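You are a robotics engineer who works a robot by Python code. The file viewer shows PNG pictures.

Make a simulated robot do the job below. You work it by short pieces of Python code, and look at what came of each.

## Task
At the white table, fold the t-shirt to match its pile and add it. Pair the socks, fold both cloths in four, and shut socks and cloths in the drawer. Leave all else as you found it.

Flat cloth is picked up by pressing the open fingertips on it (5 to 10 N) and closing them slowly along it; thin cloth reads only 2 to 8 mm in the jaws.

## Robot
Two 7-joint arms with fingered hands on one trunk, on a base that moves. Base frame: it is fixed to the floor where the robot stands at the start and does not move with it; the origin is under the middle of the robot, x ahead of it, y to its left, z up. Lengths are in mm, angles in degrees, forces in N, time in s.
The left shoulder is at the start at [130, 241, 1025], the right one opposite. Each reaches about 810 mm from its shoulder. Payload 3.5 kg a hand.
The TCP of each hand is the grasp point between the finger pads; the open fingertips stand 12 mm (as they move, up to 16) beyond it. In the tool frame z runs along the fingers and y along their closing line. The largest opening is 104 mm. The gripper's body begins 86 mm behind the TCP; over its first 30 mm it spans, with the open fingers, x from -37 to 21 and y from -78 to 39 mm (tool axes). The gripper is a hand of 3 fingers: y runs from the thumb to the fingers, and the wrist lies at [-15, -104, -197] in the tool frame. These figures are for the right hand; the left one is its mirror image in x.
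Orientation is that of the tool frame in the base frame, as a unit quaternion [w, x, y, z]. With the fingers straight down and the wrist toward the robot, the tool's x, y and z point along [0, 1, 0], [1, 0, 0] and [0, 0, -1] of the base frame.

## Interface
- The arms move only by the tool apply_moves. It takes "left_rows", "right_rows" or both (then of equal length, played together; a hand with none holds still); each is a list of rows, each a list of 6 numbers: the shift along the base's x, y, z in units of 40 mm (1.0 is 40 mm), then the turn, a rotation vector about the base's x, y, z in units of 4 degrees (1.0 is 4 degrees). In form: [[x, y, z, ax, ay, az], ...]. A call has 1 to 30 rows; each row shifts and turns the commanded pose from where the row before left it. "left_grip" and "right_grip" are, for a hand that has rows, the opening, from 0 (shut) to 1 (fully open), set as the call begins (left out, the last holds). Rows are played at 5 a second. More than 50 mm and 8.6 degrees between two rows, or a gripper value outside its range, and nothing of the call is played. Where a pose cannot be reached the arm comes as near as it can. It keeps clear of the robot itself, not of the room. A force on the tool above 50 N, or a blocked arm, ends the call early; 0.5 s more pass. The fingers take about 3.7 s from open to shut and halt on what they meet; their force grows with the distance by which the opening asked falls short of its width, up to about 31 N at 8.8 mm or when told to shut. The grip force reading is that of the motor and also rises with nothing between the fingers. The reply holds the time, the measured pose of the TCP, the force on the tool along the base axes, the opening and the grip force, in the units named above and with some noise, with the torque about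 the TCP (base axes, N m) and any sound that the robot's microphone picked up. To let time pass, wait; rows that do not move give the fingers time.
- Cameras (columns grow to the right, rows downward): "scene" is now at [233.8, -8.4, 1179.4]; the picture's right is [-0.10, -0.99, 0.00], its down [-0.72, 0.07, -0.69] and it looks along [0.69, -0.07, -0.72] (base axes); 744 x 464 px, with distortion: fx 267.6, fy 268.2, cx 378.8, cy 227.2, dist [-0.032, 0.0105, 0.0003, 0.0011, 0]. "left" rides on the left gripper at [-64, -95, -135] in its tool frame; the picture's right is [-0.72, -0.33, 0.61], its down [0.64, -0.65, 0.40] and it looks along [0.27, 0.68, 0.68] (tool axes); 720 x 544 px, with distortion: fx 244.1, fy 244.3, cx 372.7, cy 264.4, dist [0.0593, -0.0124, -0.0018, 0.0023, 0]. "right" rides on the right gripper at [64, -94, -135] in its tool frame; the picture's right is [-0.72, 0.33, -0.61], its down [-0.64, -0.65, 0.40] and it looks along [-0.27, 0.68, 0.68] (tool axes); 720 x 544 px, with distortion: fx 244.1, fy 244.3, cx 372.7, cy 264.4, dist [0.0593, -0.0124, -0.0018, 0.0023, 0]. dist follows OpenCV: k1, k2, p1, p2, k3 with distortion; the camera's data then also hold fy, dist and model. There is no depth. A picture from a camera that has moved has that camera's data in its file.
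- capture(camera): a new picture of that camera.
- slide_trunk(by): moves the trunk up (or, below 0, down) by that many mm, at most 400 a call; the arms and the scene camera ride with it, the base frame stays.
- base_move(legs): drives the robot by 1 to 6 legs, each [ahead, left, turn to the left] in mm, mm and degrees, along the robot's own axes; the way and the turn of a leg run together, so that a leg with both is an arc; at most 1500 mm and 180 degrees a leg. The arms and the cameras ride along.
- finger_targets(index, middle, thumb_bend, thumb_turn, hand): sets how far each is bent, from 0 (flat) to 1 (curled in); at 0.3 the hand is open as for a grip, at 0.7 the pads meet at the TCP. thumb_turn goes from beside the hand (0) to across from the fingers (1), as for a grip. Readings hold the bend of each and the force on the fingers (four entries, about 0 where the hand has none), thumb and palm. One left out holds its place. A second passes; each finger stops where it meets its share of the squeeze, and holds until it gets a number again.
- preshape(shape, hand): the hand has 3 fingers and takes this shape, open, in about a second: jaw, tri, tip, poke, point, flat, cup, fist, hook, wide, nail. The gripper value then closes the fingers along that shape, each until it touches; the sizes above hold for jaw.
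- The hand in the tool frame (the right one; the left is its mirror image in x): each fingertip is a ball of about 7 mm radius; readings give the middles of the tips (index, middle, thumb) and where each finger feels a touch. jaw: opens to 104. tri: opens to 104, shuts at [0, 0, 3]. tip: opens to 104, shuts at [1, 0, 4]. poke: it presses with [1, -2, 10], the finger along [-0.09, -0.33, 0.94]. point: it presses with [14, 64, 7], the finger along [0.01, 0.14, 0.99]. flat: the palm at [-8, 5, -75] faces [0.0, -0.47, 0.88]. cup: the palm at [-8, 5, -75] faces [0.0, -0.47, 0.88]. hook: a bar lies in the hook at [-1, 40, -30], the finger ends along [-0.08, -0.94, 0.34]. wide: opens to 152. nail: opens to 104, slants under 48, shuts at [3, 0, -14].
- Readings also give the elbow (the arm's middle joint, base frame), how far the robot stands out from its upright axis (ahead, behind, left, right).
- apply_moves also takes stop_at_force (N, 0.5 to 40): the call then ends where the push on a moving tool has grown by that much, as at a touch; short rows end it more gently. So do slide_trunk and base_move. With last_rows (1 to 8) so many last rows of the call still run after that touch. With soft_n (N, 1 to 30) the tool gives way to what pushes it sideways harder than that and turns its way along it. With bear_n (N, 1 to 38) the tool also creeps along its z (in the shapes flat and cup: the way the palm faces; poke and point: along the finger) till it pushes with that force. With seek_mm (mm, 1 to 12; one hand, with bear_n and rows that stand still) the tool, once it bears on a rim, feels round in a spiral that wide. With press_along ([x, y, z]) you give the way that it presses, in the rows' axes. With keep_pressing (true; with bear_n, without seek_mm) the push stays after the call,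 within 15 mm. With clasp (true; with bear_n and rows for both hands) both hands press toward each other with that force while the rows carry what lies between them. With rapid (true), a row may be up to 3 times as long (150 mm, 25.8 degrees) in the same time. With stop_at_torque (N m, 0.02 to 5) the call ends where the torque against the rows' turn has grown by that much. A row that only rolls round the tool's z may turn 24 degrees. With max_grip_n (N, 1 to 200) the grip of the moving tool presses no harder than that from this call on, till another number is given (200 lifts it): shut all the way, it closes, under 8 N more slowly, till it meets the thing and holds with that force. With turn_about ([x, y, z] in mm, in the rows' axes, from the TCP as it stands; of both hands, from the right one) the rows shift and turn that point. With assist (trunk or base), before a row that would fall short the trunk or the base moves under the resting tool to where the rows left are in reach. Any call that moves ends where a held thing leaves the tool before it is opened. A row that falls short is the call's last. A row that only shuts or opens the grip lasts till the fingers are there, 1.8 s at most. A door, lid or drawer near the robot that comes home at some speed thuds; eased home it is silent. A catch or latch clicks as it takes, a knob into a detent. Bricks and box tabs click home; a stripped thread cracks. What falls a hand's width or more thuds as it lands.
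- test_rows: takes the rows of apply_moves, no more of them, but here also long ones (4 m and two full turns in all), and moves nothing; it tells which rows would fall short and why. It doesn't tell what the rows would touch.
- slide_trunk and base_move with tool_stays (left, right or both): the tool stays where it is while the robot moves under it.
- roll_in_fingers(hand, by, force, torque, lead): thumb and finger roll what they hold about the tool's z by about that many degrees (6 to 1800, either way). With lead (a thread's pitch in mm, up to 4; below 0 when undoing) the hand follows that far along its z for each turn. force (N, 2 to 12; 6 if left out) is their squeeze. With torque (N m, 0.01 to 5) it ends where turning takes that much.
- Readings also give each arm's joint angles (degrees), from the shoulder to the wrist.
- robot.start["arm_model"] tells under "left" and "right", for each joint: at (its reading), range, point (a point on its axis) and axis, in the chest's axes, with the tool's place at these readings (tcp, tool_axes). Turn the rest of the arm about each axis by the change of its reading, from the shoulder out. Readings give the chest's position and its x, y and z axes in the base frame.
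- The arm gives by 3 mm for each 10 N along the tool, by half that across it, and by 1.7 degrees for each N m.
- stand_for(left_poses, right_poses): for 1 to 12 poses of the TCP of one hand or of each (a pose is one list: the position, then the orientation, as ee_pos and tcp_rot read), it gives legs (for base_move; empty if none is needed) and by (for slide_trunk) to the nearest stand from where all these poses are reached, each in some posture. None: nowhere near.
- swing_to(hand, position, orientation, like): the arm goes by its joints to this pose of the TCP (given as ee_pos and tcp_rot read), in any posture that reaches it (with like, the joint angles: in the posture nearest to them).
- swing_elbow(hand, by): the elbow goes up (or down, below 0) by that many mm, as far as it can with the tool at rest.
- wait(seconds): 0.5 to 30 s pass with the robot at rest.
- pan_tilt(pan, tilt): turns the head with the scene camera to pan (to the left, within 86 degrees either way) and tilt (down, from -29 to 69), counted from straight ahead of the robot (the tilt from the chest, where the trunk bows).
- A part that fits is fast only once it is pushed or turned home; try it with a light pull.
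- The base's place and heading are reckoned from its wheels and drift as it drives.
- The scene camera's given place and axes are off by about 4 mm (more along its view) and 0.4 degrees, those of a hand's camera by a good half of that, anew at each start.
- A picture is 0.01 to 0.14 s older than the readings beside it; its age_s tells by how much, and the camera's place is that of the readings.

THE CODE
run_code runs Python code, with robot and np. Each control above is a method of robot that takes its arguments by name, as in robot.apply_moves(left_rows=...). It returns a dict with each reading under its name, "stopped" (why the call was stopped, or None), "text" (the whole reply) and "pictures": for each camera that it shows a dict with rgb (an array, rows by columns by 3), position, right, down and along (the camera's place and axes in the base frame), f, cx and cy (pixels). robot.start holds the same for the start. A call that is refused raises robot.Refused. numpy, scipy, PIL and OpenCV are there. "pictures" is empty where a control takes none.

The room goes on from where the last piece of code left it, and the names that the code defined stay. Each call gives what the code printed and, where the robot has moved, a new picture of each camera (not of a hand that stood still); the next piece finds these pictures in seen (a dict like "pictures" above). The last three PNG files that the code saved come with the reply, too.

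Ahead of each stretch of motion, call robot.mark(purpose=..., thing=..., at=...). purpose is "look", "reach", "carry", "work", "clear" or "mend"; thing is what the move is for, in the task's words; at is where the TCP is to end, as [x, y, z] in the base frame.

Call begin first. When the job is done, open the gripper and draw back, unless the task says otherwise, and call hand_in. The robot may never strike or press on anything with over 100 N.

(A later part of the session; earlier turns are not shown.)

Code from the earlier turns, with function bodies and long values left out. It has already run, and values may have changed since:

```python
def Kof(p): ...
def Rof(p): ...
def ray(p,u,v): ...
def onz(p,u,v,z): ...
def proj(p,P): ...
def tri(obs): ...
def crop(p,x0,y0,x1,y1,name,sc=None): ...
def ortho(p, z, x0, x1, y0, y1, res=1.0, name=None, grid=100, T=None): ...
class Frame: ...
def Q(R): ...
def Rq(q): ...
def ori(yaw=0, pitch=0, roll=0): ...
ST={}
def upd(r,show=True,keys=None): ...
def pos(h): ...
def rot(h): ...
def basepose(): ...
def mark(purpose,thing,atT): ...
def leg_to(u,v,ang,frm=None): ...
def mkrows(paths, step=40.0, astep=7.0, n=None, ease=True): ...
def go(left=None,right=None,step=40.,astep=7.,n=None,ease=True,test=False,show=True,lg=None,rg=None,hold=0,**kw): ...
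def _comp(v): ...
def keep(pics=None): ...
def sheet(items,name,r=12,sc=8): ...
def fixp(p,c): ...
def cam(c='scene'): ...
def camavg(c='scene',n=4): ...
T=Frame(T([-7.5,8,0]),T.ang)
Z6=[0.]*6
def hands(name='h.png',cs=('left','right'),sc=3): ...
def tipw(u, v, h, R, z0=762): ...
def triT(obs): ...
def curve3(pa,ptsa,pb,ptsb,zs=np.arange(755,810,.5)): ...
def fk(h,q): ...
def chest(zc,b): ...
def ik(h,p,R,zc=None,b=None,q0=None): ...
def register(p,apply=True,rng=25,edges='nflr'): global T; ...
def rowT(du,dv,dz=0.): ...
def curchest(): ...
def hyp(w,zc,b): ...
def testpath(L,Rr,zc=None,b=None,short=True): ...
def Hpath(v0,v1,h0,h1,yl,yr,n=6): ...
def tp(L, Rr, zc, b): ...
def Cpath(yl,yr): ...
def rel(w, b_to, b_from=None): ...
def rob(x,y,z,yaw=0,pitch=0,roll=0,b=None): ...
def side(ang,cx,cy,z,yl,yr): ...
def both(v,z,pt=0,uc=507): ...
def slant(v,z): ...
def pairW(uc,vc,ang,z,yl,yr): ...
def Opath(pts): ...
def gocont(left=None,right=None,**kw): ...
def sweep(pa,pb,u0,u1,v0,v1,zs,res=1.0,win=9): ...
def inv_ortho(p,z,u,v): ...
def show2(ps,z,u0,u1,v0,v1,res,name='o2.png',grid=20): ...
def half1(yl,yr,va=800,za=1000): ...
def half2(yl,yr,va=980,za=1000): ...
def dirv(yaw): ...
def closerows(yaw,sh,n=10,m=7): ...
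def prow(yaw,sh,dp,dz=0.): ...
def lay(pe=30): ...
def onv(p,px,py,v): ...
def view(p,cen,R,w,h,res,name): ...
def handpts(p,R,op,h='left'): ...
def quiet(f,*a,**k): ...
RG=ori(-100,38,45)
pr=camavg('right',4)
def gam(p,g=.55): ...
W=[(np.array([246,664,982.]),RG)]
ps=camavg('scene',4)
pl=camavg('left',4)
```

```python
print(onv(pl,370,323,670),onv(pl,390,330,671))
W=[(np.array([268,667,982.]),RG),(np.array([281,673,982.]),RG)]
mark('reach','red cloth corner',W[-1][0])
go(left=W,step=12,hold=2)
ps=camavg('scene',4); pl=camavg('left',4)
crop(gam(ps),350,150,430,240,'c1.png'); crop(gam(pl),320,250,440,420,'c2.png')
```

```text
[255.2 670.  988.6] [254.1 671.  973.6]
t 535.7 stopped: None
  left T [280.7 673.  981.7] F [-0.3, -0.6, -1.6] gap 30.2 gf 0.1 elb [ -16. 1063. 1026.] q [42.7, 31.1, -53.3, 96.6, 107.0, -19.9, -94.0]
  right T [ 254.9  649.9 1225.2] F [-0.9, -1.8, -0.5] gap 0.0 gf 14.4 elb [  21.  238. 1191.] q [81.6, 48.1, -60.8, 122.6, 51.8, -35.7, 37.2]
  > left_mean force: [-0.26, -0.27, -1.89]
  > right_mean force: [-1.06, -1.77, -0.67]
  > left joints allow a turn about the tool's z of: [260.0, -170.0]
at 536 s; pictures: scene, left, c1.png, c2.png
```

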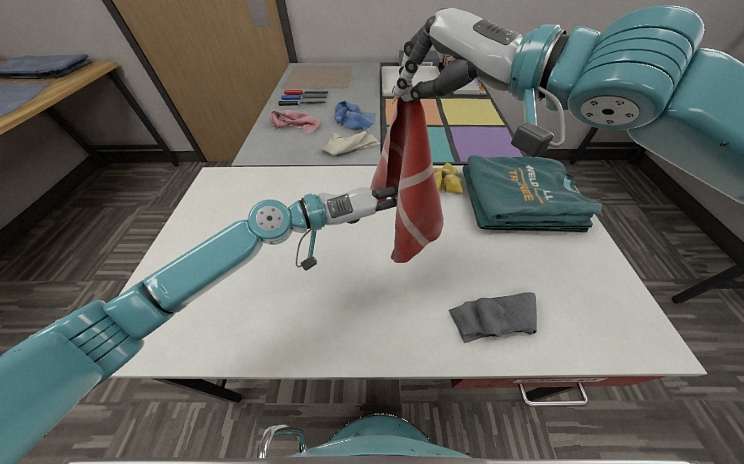

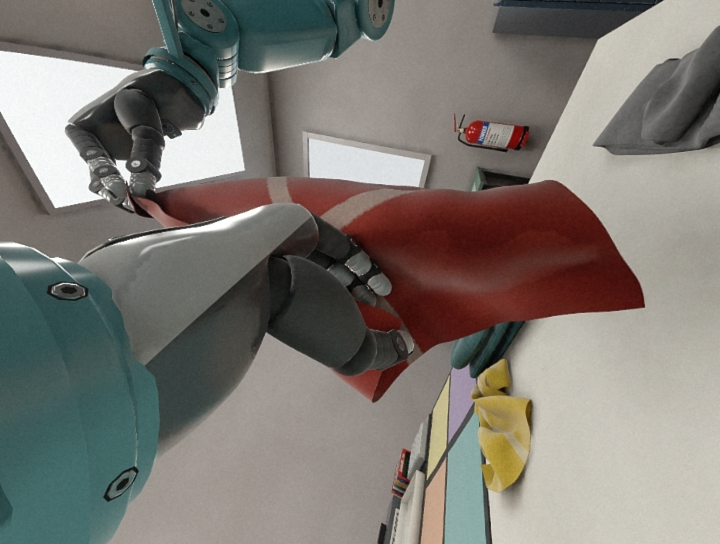

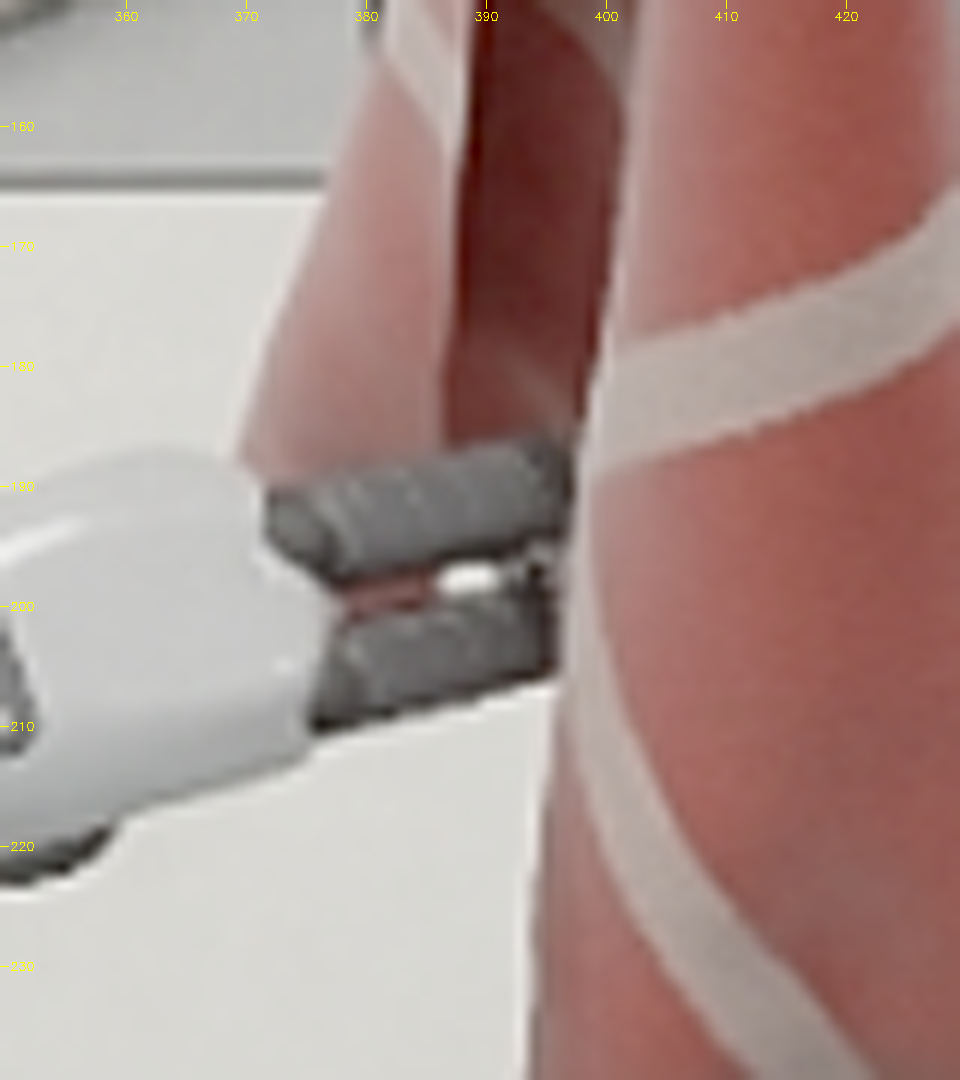

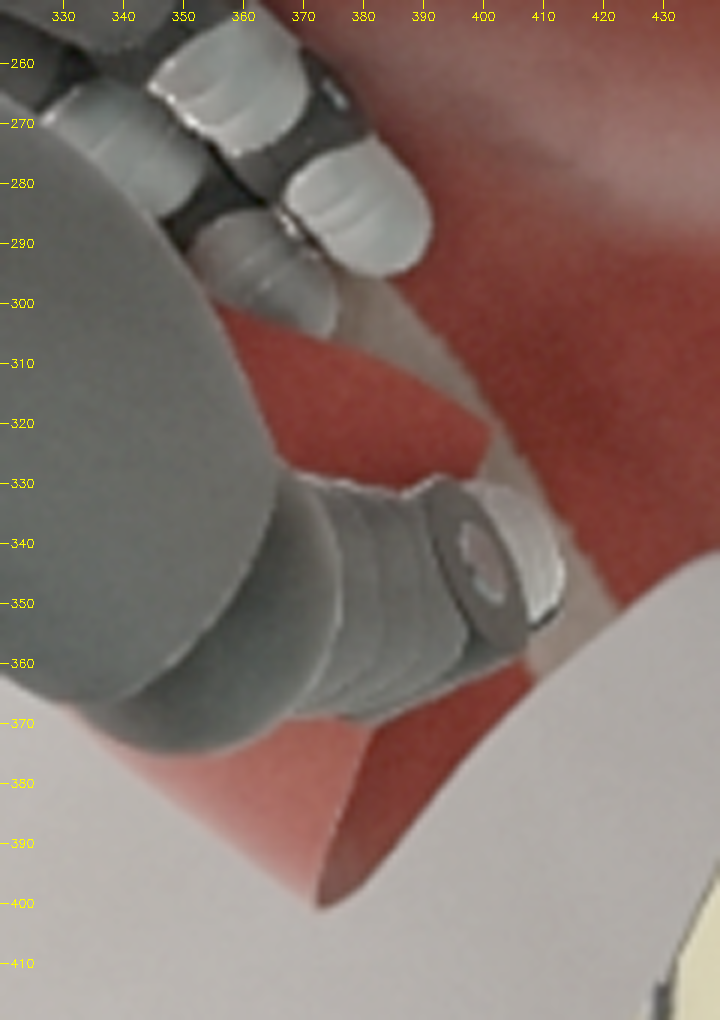

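```python
print(onv(pl,370,305,671),onv(pl,401,321,672))
W=[(np.array([293,681,983.]),RG)]
mark('reach','red cloth corner',W[-1][0])
go(left=W,step=8,hold=1)
ps=camavg('scene',4); pl=camavg('left',4)
crop(gam(ps),350,150,430,240,'c1.png'); crop(gam(pl),320,250,440,420,'c2.png')
print(proj(pl,T(pos('left')+3*rot('left')[:,2])))
```

```text
[280.5 671.  992.4] [284.9 672.  968.1]
t 537.4 stopped: None
  left T [293.2 680.7 983. ] F [-0.1, -0.7, -1.9] gap 30.2 gf 0.1 elb [ -13. 1060. 1026.] q [42.9, 30.3, -51.0, 93.8, 109.1, -22.9, -96.0]
  right T [ 254.9  649.9 1225.1] F [-1.5, -1.7, -0.4] gap 0.0 gf 13.9 elb [  21.  238. 1191.] q [81.6, 48.1, -60.8, 122.6, 51.8, -35.7, 37.2]
  > left joints allow a turn about the tool's z of: [260.0, -170.0]
[[386.11096677 312.51003923]]
at 538 s; pictures: scene, left, c1.png, c2.png
```

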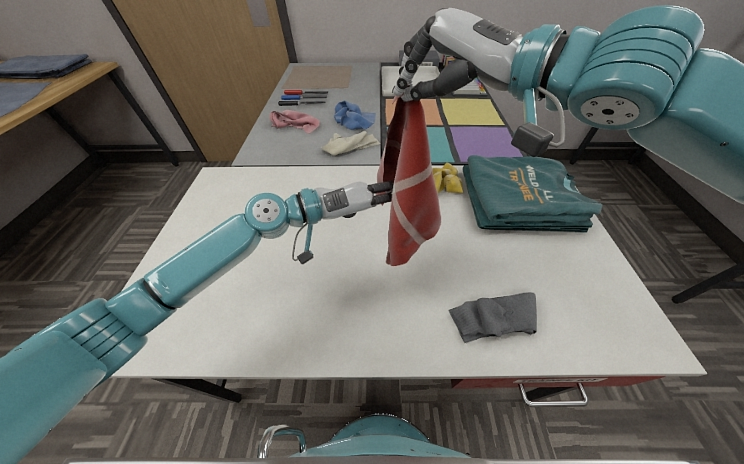

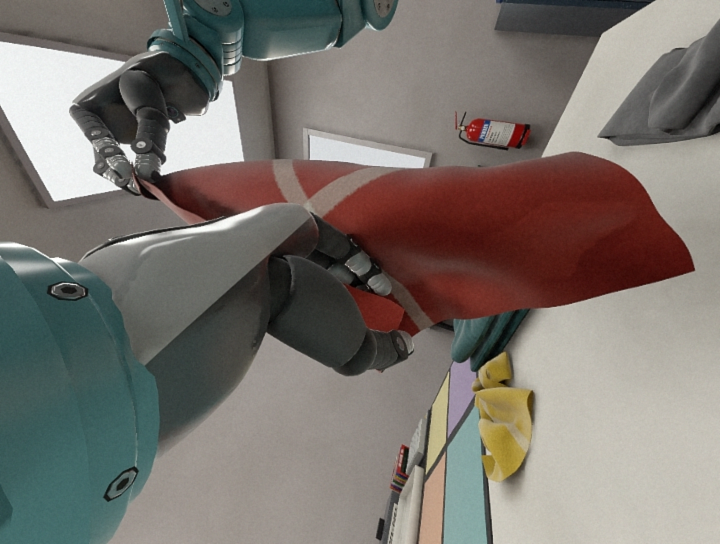

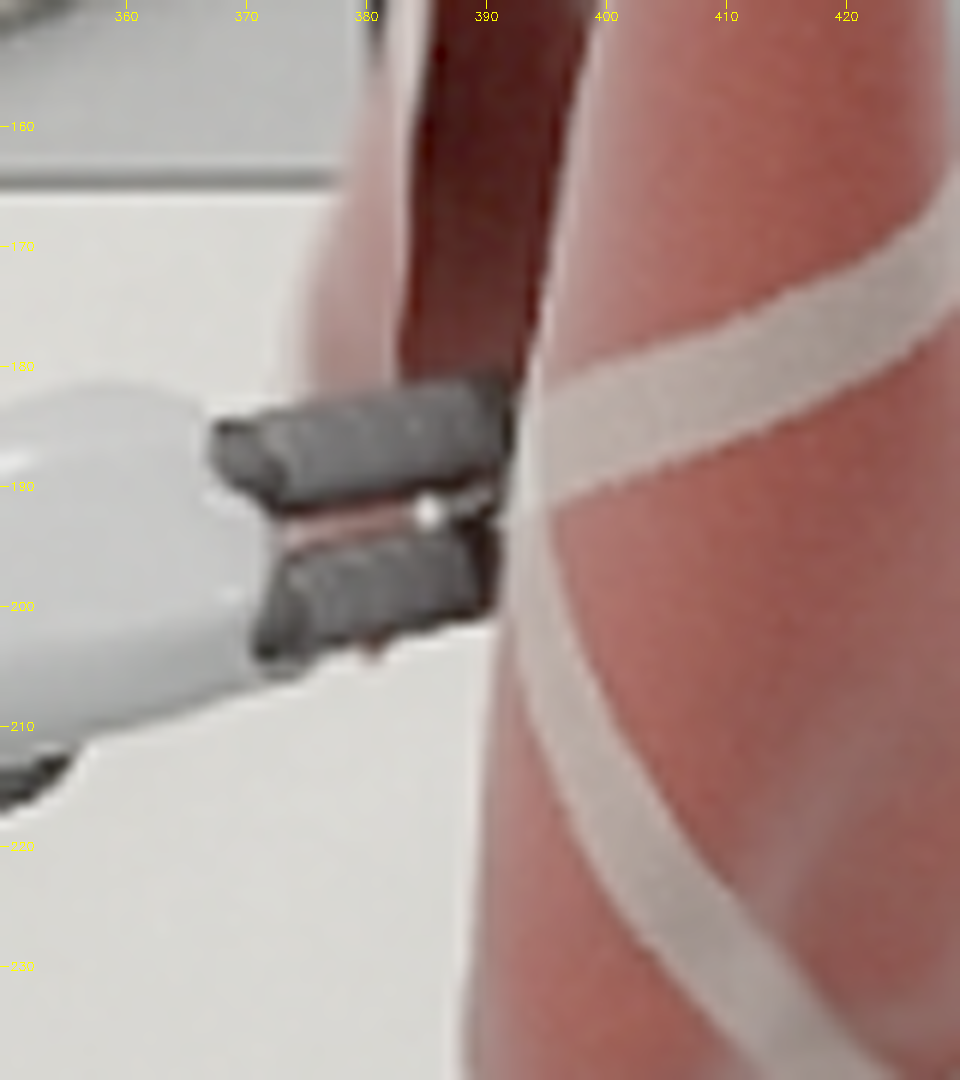

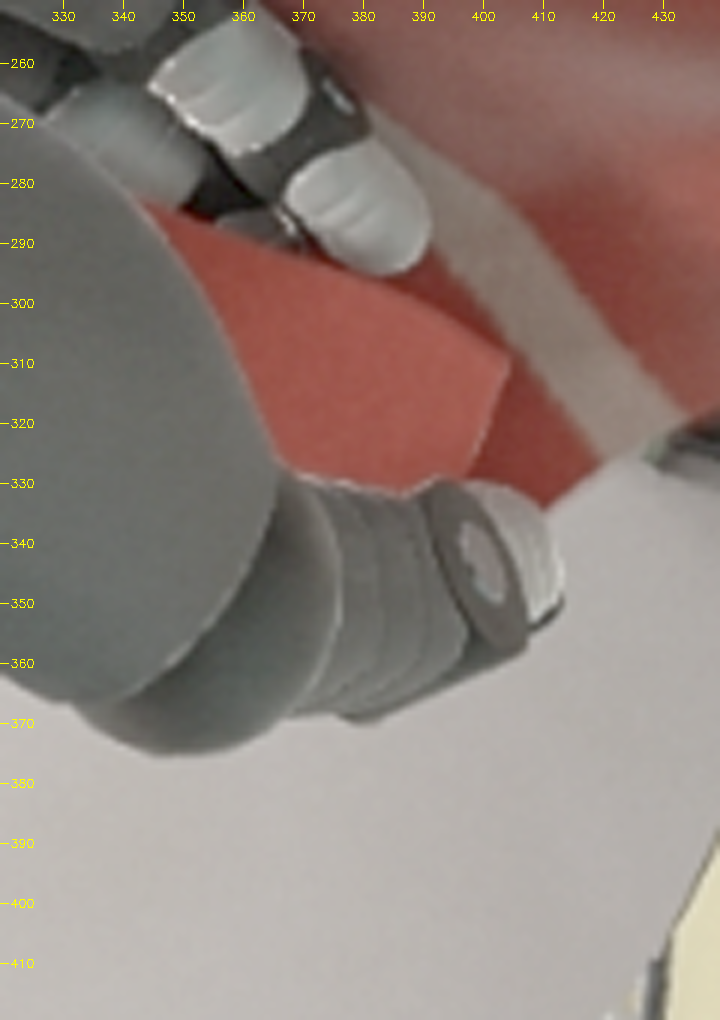

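```python
mark('reach','red cloth corner',pos('left')+[3,0,0])
r=upd(robot.apply_moves(left_rows=[rowT(1,0,0)]*3+[Z6]*5,left_grip=0,max_grip_n=14))
print(ST['left_fingertips'])
pl=camavg('left',3); crop(gam(pl),320,250,440,380,'c2.png')
```

```text
t 540.1 stopped: None
  left T [296.3 681.1 983.4] F [-0.3, -0.3, -1.5] gap 0.0 gf 14.0 elb [ -12. 1058. 1026.] q [43.1, 29.9, -50.7, 93.1, 109.3, -23.4, -96.4]
  right T [ 255.   649.9 1225. ] F [-1.2, -1.3, -0.5] gap 0.0 gf 13.7 elb [  21.  238. 1191.] q [81.5, 48.1, -60.8, 122.6, 51.8, -35.7, 37.2]
  > left_mean force: [-0.37, -0.21, -1.56]
  > right_mean force: [-1.32, -1.18, -0.76]
  > left joints allow a turn about the tool's z of: [260.0, -170.0]
[[-6.5, 5.3, 4.6], [10.7, 2.7, 6.6], [0.8, -7.8, 4.9]]
at 540 s; pictures: scene, left, c2.png
```

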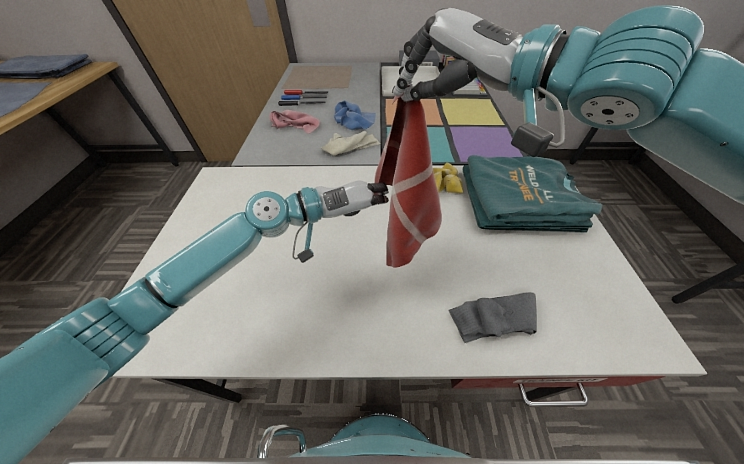

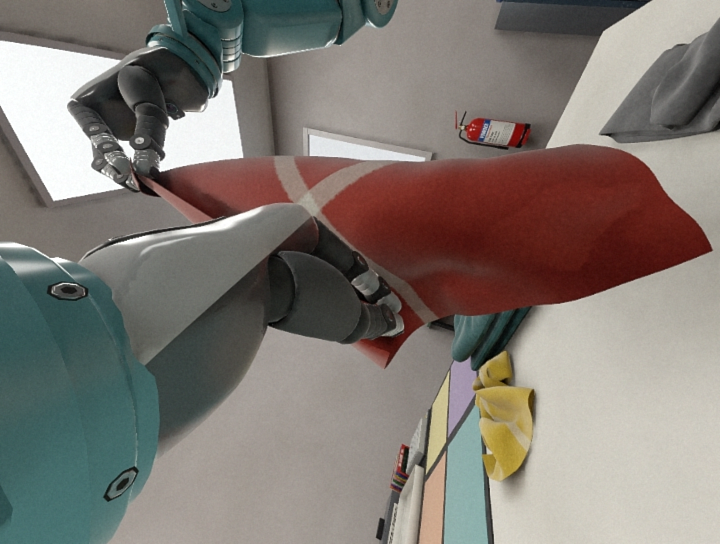

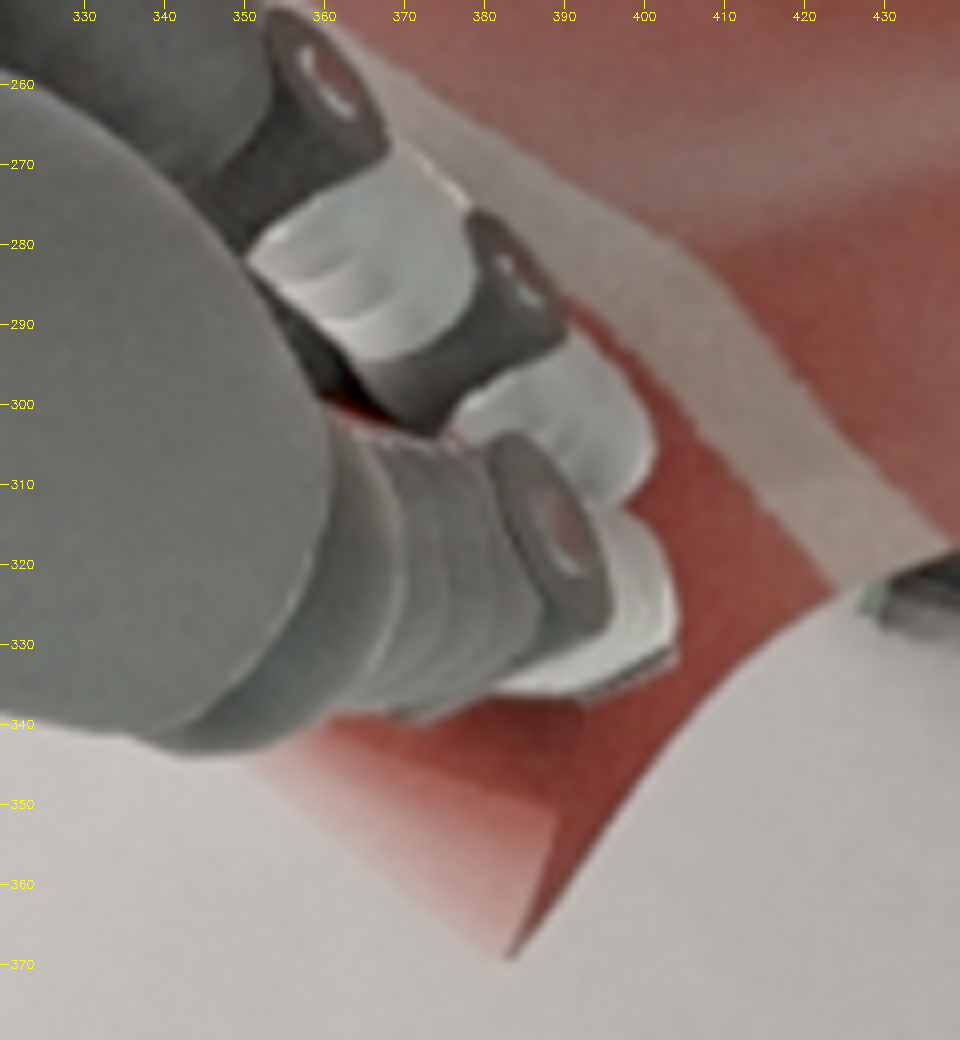

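```python
L=[(np.array([290,775,1015.]),ori(-90,35,35)),(np.array([280,835,1075.]),ori(-78,32,22)),(np.array([275,850,1110.]),ori(-70,30,15))]
R=[(np.array([258,642,1190.]),ori(50,42)),(np.array([268,628,1140.]),ori(48,38)),(np.array([275,622,1110.]),ori(45,35))]
print([np.linalg.norm(a[0]-b[0]).round() for a,b in zip(L,R)],np.linalg.norm(pos('left')-pos('right')))
t=go(left=L,right=R,test=True)
if 'every row is in reach' in t['text']:
    mark('work','red cloth',L[-1][0])
    go(left=L,right=R,step=22,hold=1)
    ps=camavg('scene',3); crop(ps,240,80,500,320,'c1.png'); hands()
```

```text
[np.float64(222.0), np.float64(217.0), np.float64(228.0)] 247.08091791961587
TEST 7 every row is in reach
left fingertips at the last pose, as now bent (base frame): [[647.0, 389.0, 1106.0], [658.0, 401.0, 1108.0], [644.0, 401.0, 1103.0]]
right fingertips at the last pose, as now bent (base frame): [[707.0, 188.0, 1108.0], [726.0, 179.0, 1109.0], [712.0, 177.0, 1103.0]]
t 544.8 stopped: None
  left T [ 272.9  846.7 1108.9] F [1.6, -8.0, -2.8] gap 0.0 gf 14.2 elb [ -38. 1182. 1174.] q [69.5, 62.3, -58.0, 110.8, 102.4, -36.0, -36.3]
  right T [ 273.6  625.7 1110.4] F [-1.9, 7.1, 0.8] gap 0.0 gf 13.8 elb [   9.  234. 1160.] q [73.4, 49.3, -67.1, 119.9, 44.8, -36.1, 36.6]
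  > left joints allow a turn about the tool's z of: [160.0, -10.0]
  > right joints allow a turn about the tool's z of: [140.0, -10.0]
at 546 s; pictures: scene, right, left, c1.png, h.png
```

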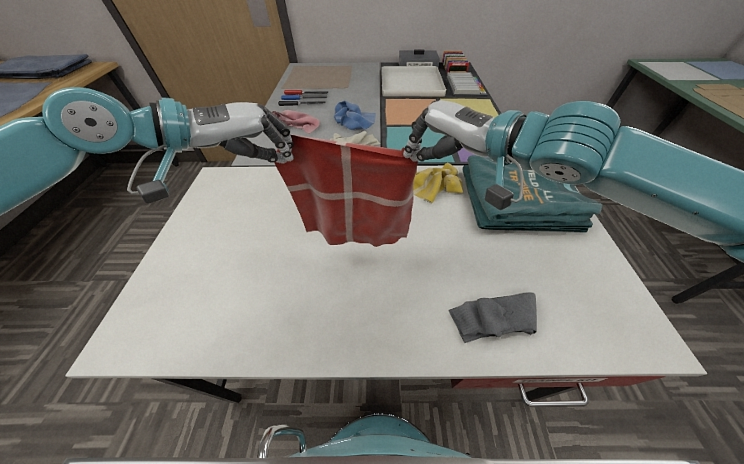

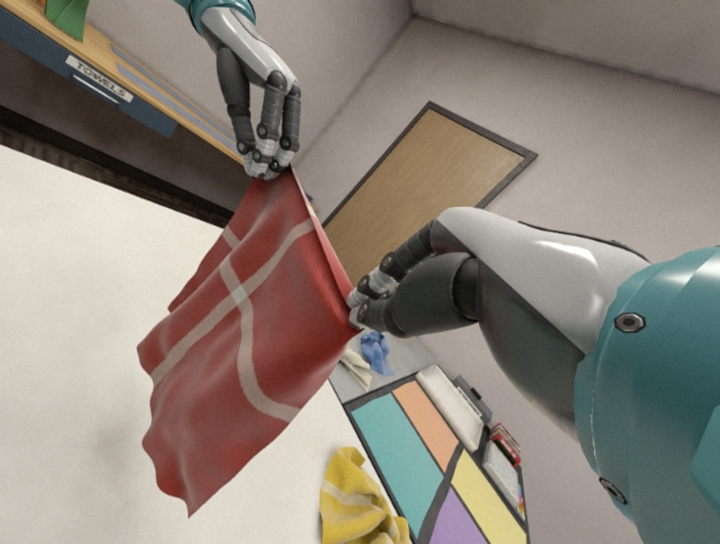

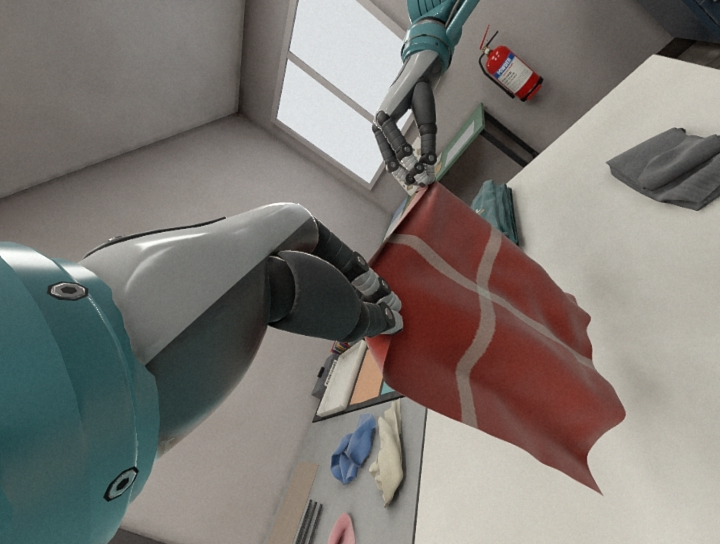

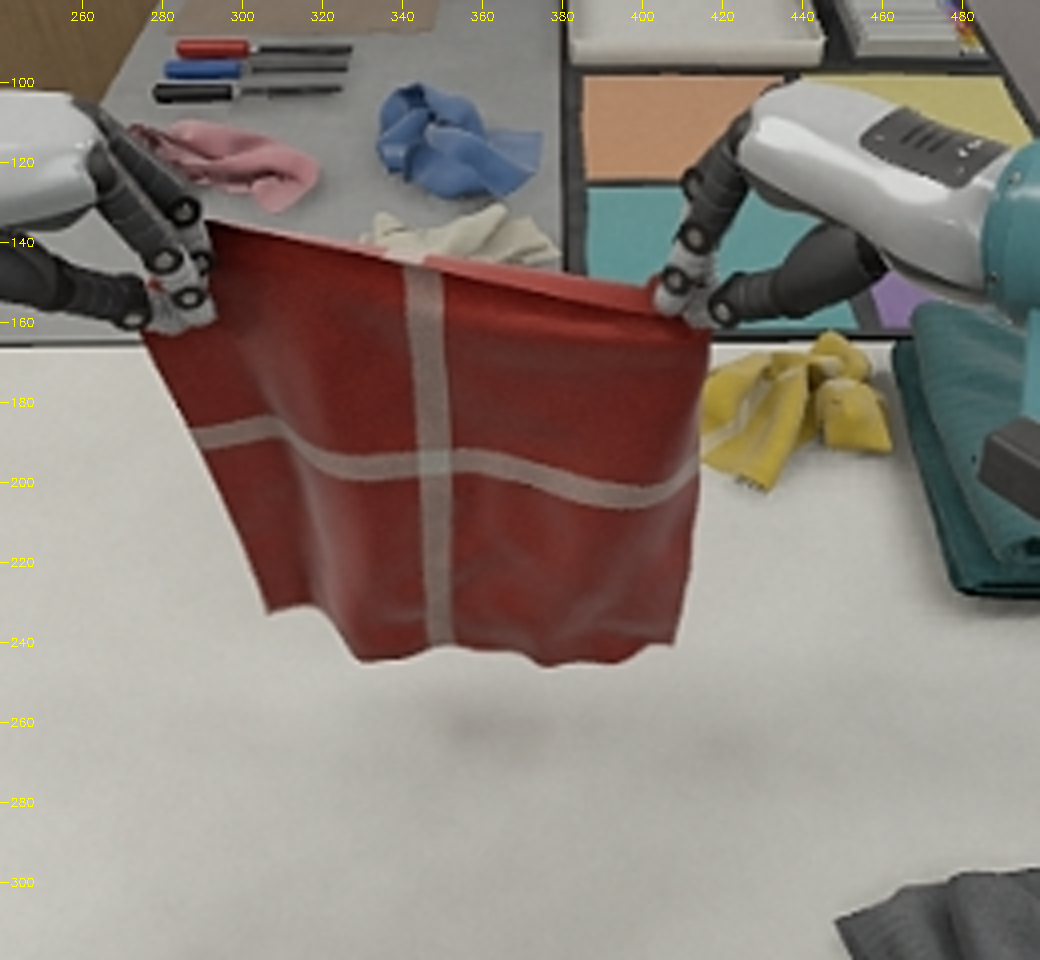

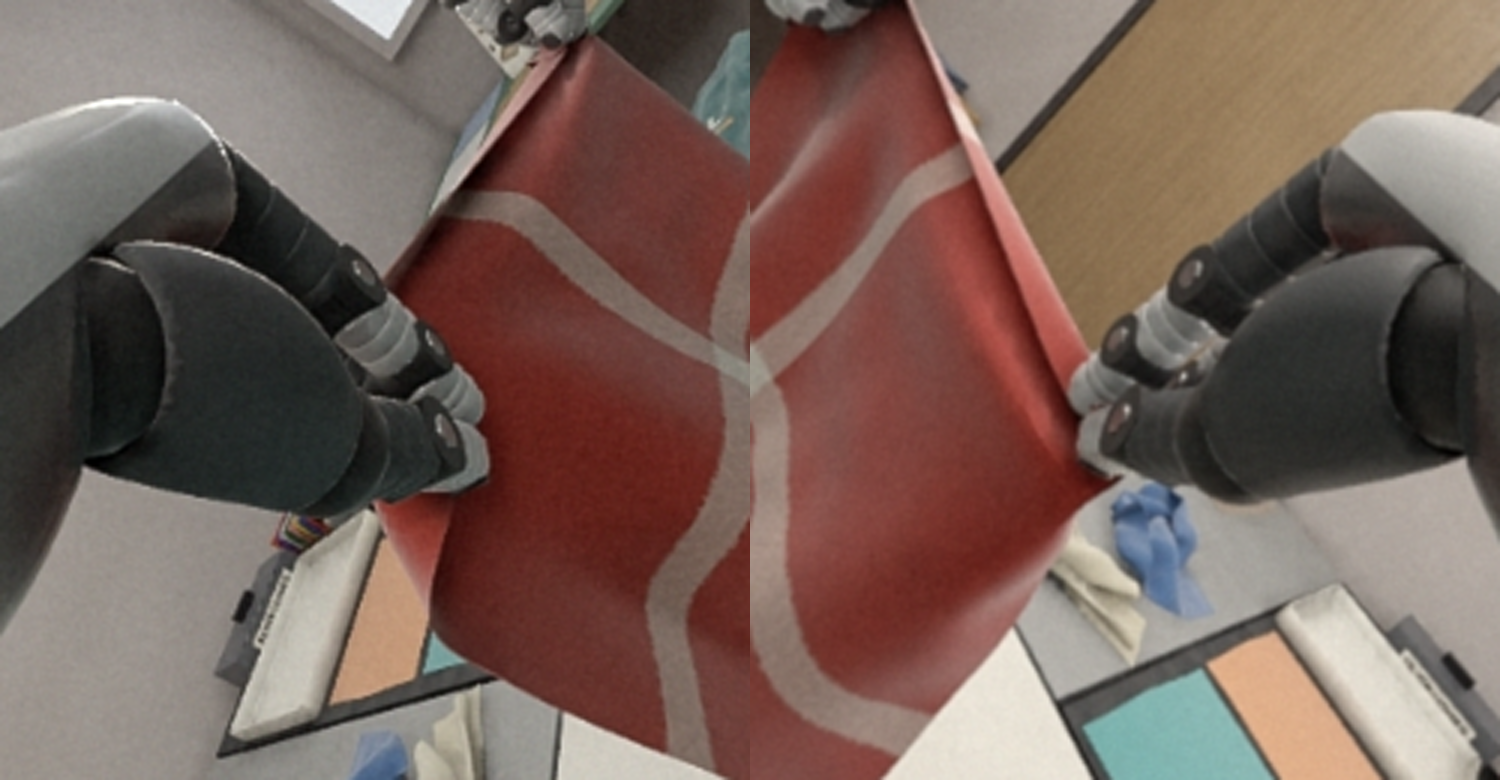

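```python
ps=camavg('scene',3); pl=cam('left'); pr=cam('right')
print('C',triT([(ps,306.5,233),(pl,603,494),(pr,168,309)]),'D',triT([(ps,408,240.5),(pr,190,516)]))
b=basepose(); print(b,ST['chest'] if 'chest' in ST else [k for k in ST if 'chest' in k])
for yl,pl_,rl in [(-90,25,10),(-90,30,0),(-85,30,20),(-100,30,30),(-80,30,0)]:
  for zc in (1235,1170):
    Lp=[(np.array(p,float),ori(yl,pl_,rl)) for p in [(160,860,1065),(250,860,980),(340,860,890),(260,860,860),(170,860,785)]]
    Rp=[(np.array(p,float),ori(45,35)) for p in [(160,642,1065),(250,642,980),(340,642,890),(260,642,860),(170,642,785)]]
    print(yl,pl_,rl,zc,quiet(tp,Lp,Rp,zc,b))
```

```text
C (array([311.9, 868.6, 848.3]), [2.2, 2.1, 4.3]) D (array([296.3, 613.6, 842.6]), [6.7, 6.7])
[-2.51651345e+02  6.85862621e+02 -5.79451227e-01] ['chest position', 'chest axes']
-90 25 10 1235 []
-90 25 10 1170 [('right', 'row 2, 3 ', 'joint 4 at its end (1 is at the shoulder)', '184.0')]
-90 30 0 1235 [('left', 'row 4 ', 'the arm is stretched', '24.0')]
-90 30 0 1170 [('right', 'row 2, 3 ', 'joint 4 at its end (1 is at the shoulder)', '184.0')]
-85 30 20 1235 []
-85 30 20 1170 [('right', 'row 2, 3 ', 'joint 4 at its end (1 is at the shoulder)', '185.0')]
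-100 30 30 1235 []
-100 30 30 1170 [('right', 'row 2, 3 ', 'joint 4 at its end (1 is at the shoulder)', '185.0')]
-80 30 0 1235 []
-80 30 0 1170 [('right', 'row 2, 3 ', 'joint 4 at its end (1 is at the shoulder)', '185.0')]
at 546 s; pictures: scene
```

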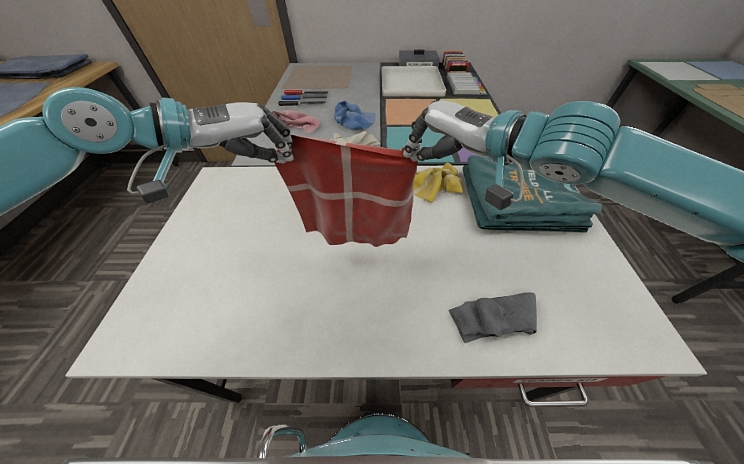

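```python
OL=ori(-88,26,12); OR=ori(45,35)
pts=[(215,1075),(185,1045),(205,1015),(275,950),(350,885)]
L=[(np.array([u-12,862,z],float),OL if i else ori(-80,28,14)) for i,(u,z) in enumerate(pts)]
R=[(np.array([u,643,z],float),OR) for u,z in pts]
t=go(left=L,right=R,test=True)
if 'every row is in reach' in t['text']:
    mark('work','red cloth',L[-1][0])
    go(left=L,right=R,step=20,hold=1)
    ps=camavg('scene',3); crop(ps,240,140,500,360,'c1.png'); show2([ps],762,100,450,560,940,.4,'o.png',grid=50)
```

```text
TEST 11 every row is in reach
left fingertips at the last pose, as now bent (base frame): [[701.0, 423.0, 882.0], [717.0, 429.0, 884.0], [703.0, 435.0, 879.0]]
right fingertips at the last pose, as now bent (base frame): [[779.0, 231.0, 884.0], [794.0, 217.0, 882.0], [781.0, 219.0, 880.0]]
t 550.8 stopped: None
  left T [339.7 864.5 885.7] F [0.1, -3.0, -2.6] gap 0.0 gf 13.8 elb [  36. 1065. 1086.] q [59.7, 31.6, -55.9, 47.0, 126.0, -64.6, -103.1]
  right T [350.4 639.6 885.1] F [-1.9, 0.8, -0.8] gap 0.0 gf 13.9 elb [  23.  310. 1072.] q [58.5, 32.0, -78.8, 79.3, 21.0, -4.6, 40.3]
  > left joints allow a turn about the tool's z of: [20.0, -50.0]
  > right joints allow a turn about the tool's z of: [90.0, -100.0]
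at 551 s; pictures: scene, right, left, c1.png, o.png
```

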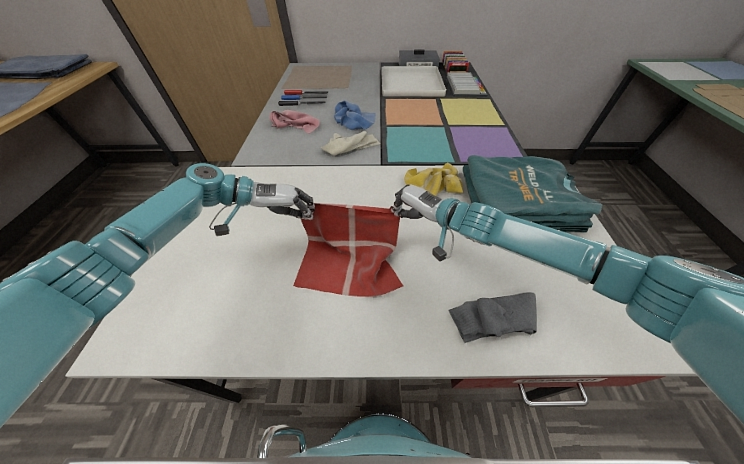

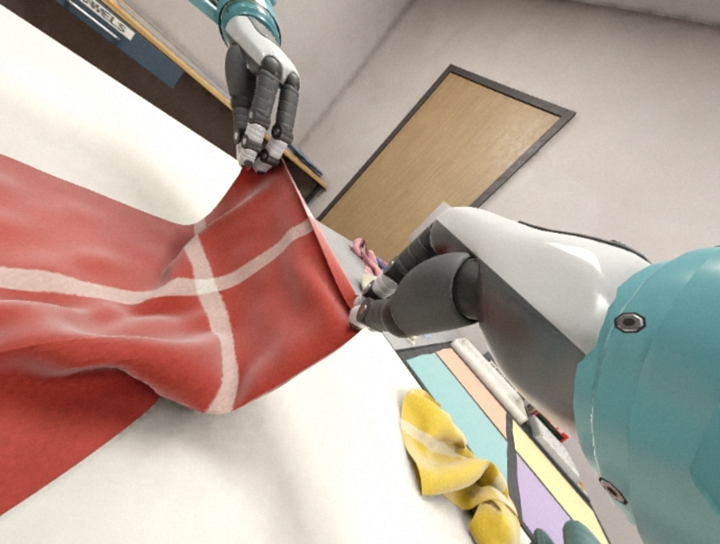

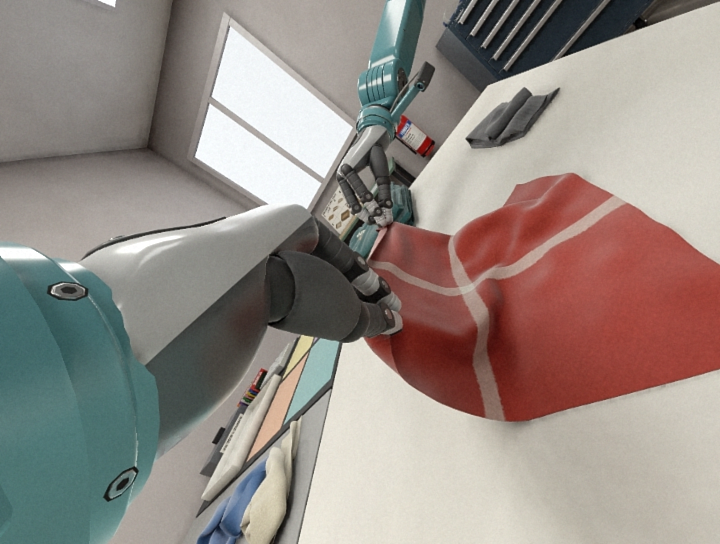

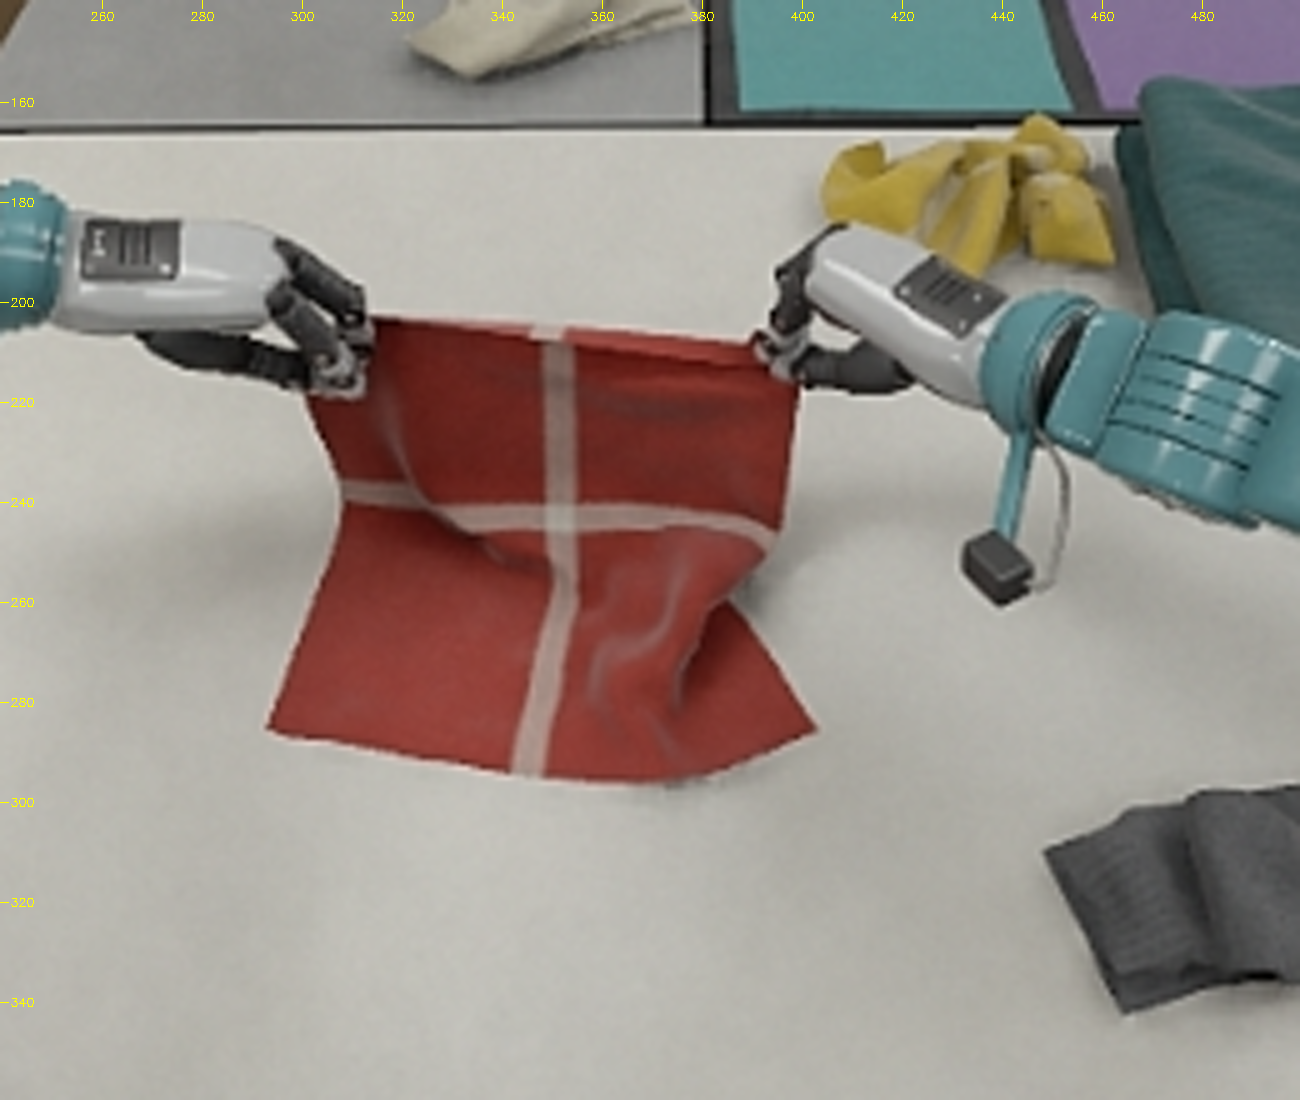

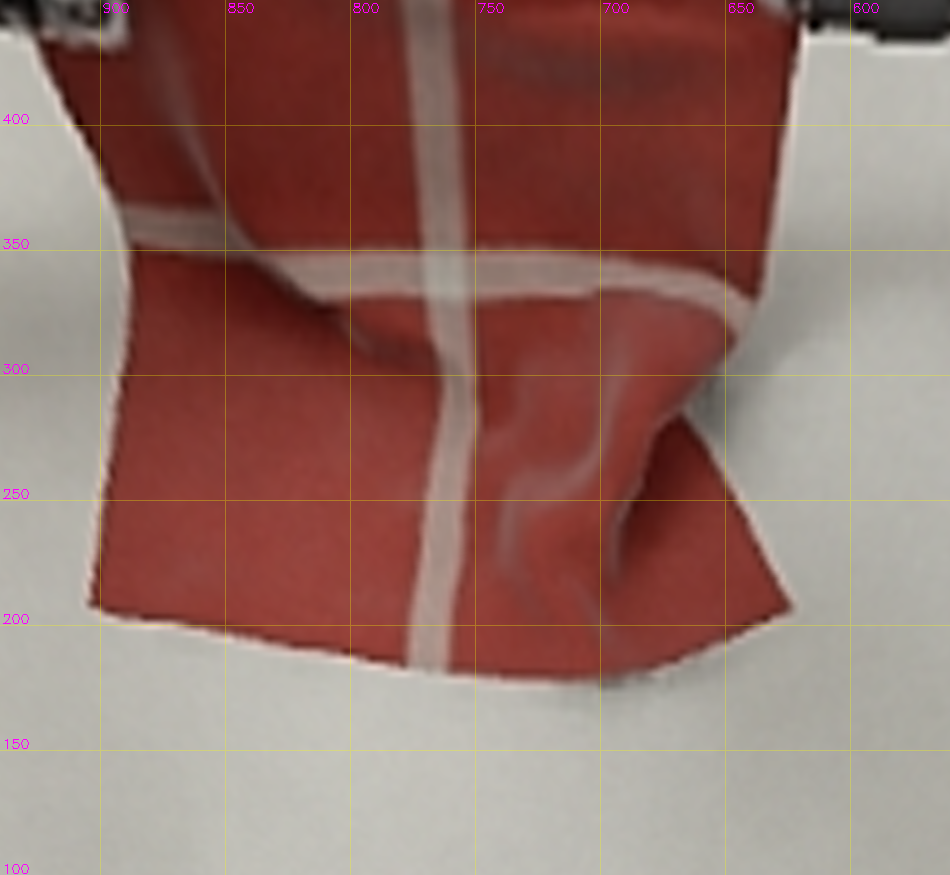

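```python
L=[(np.array([362,863,890.]),ori(-84,28,16))]
R=[(np.array([412,646,900.]),OR)]
print(np.linalg.norm(L[0][0]-R[0][0]))
t=go(left=L,right=R,test=True)
if 'every row is in reach' in t['text']:
    mark('work','red cloth',R[-1][0])
    go(left=L,right=R,step=16,hold=1)
    ps=camavg('scene',3); crop(ps,240,140,500,360,'c1.png'); show2([ps],762,100,450,560,940,.4,'o.png',grid=50)
```

```text
222.9102958591191
TEST 2 every row is in reach
left fingertips at the last pose, as now bent (base frame): [[724.0, 428.0, 886.0], [739.0, 437.0, 888.0], [725.0, 440.0, 884.0]]
right fingertips at the last pose, as now bent (base frame): [[841.0, 253.0, 900.0], [850.0, 240.0, 897.0], [837.0, 244.0, 896.0]]
t 552.3 stopped: None
  left T [362.2 863.3 889.9] F [-0.1, -2.2, -1.8] gap 0.0 gf 14.1 elb [  32. 1064. 1080.] q [57.9, 31.4, -53.0, 48.4, 126.1, -58.2, -104.2]
  right T [412.6 645.9 899.9] F [-1.8, -0.5, -0.5] gap 0.0 gf 13.8 elb [  68.  354. 1114.] q [72.1, 22.9, -94.2, 59.4, 27.7, 6.9, 47.2]
  > left joints allow a turn about the tool's z of: [20.0, -50.0]
  > right joints allow a turn about the tool's z of: [150.0, -40.0]
at 552 s; pictures: scene, right, left, c1.png, o.png
```

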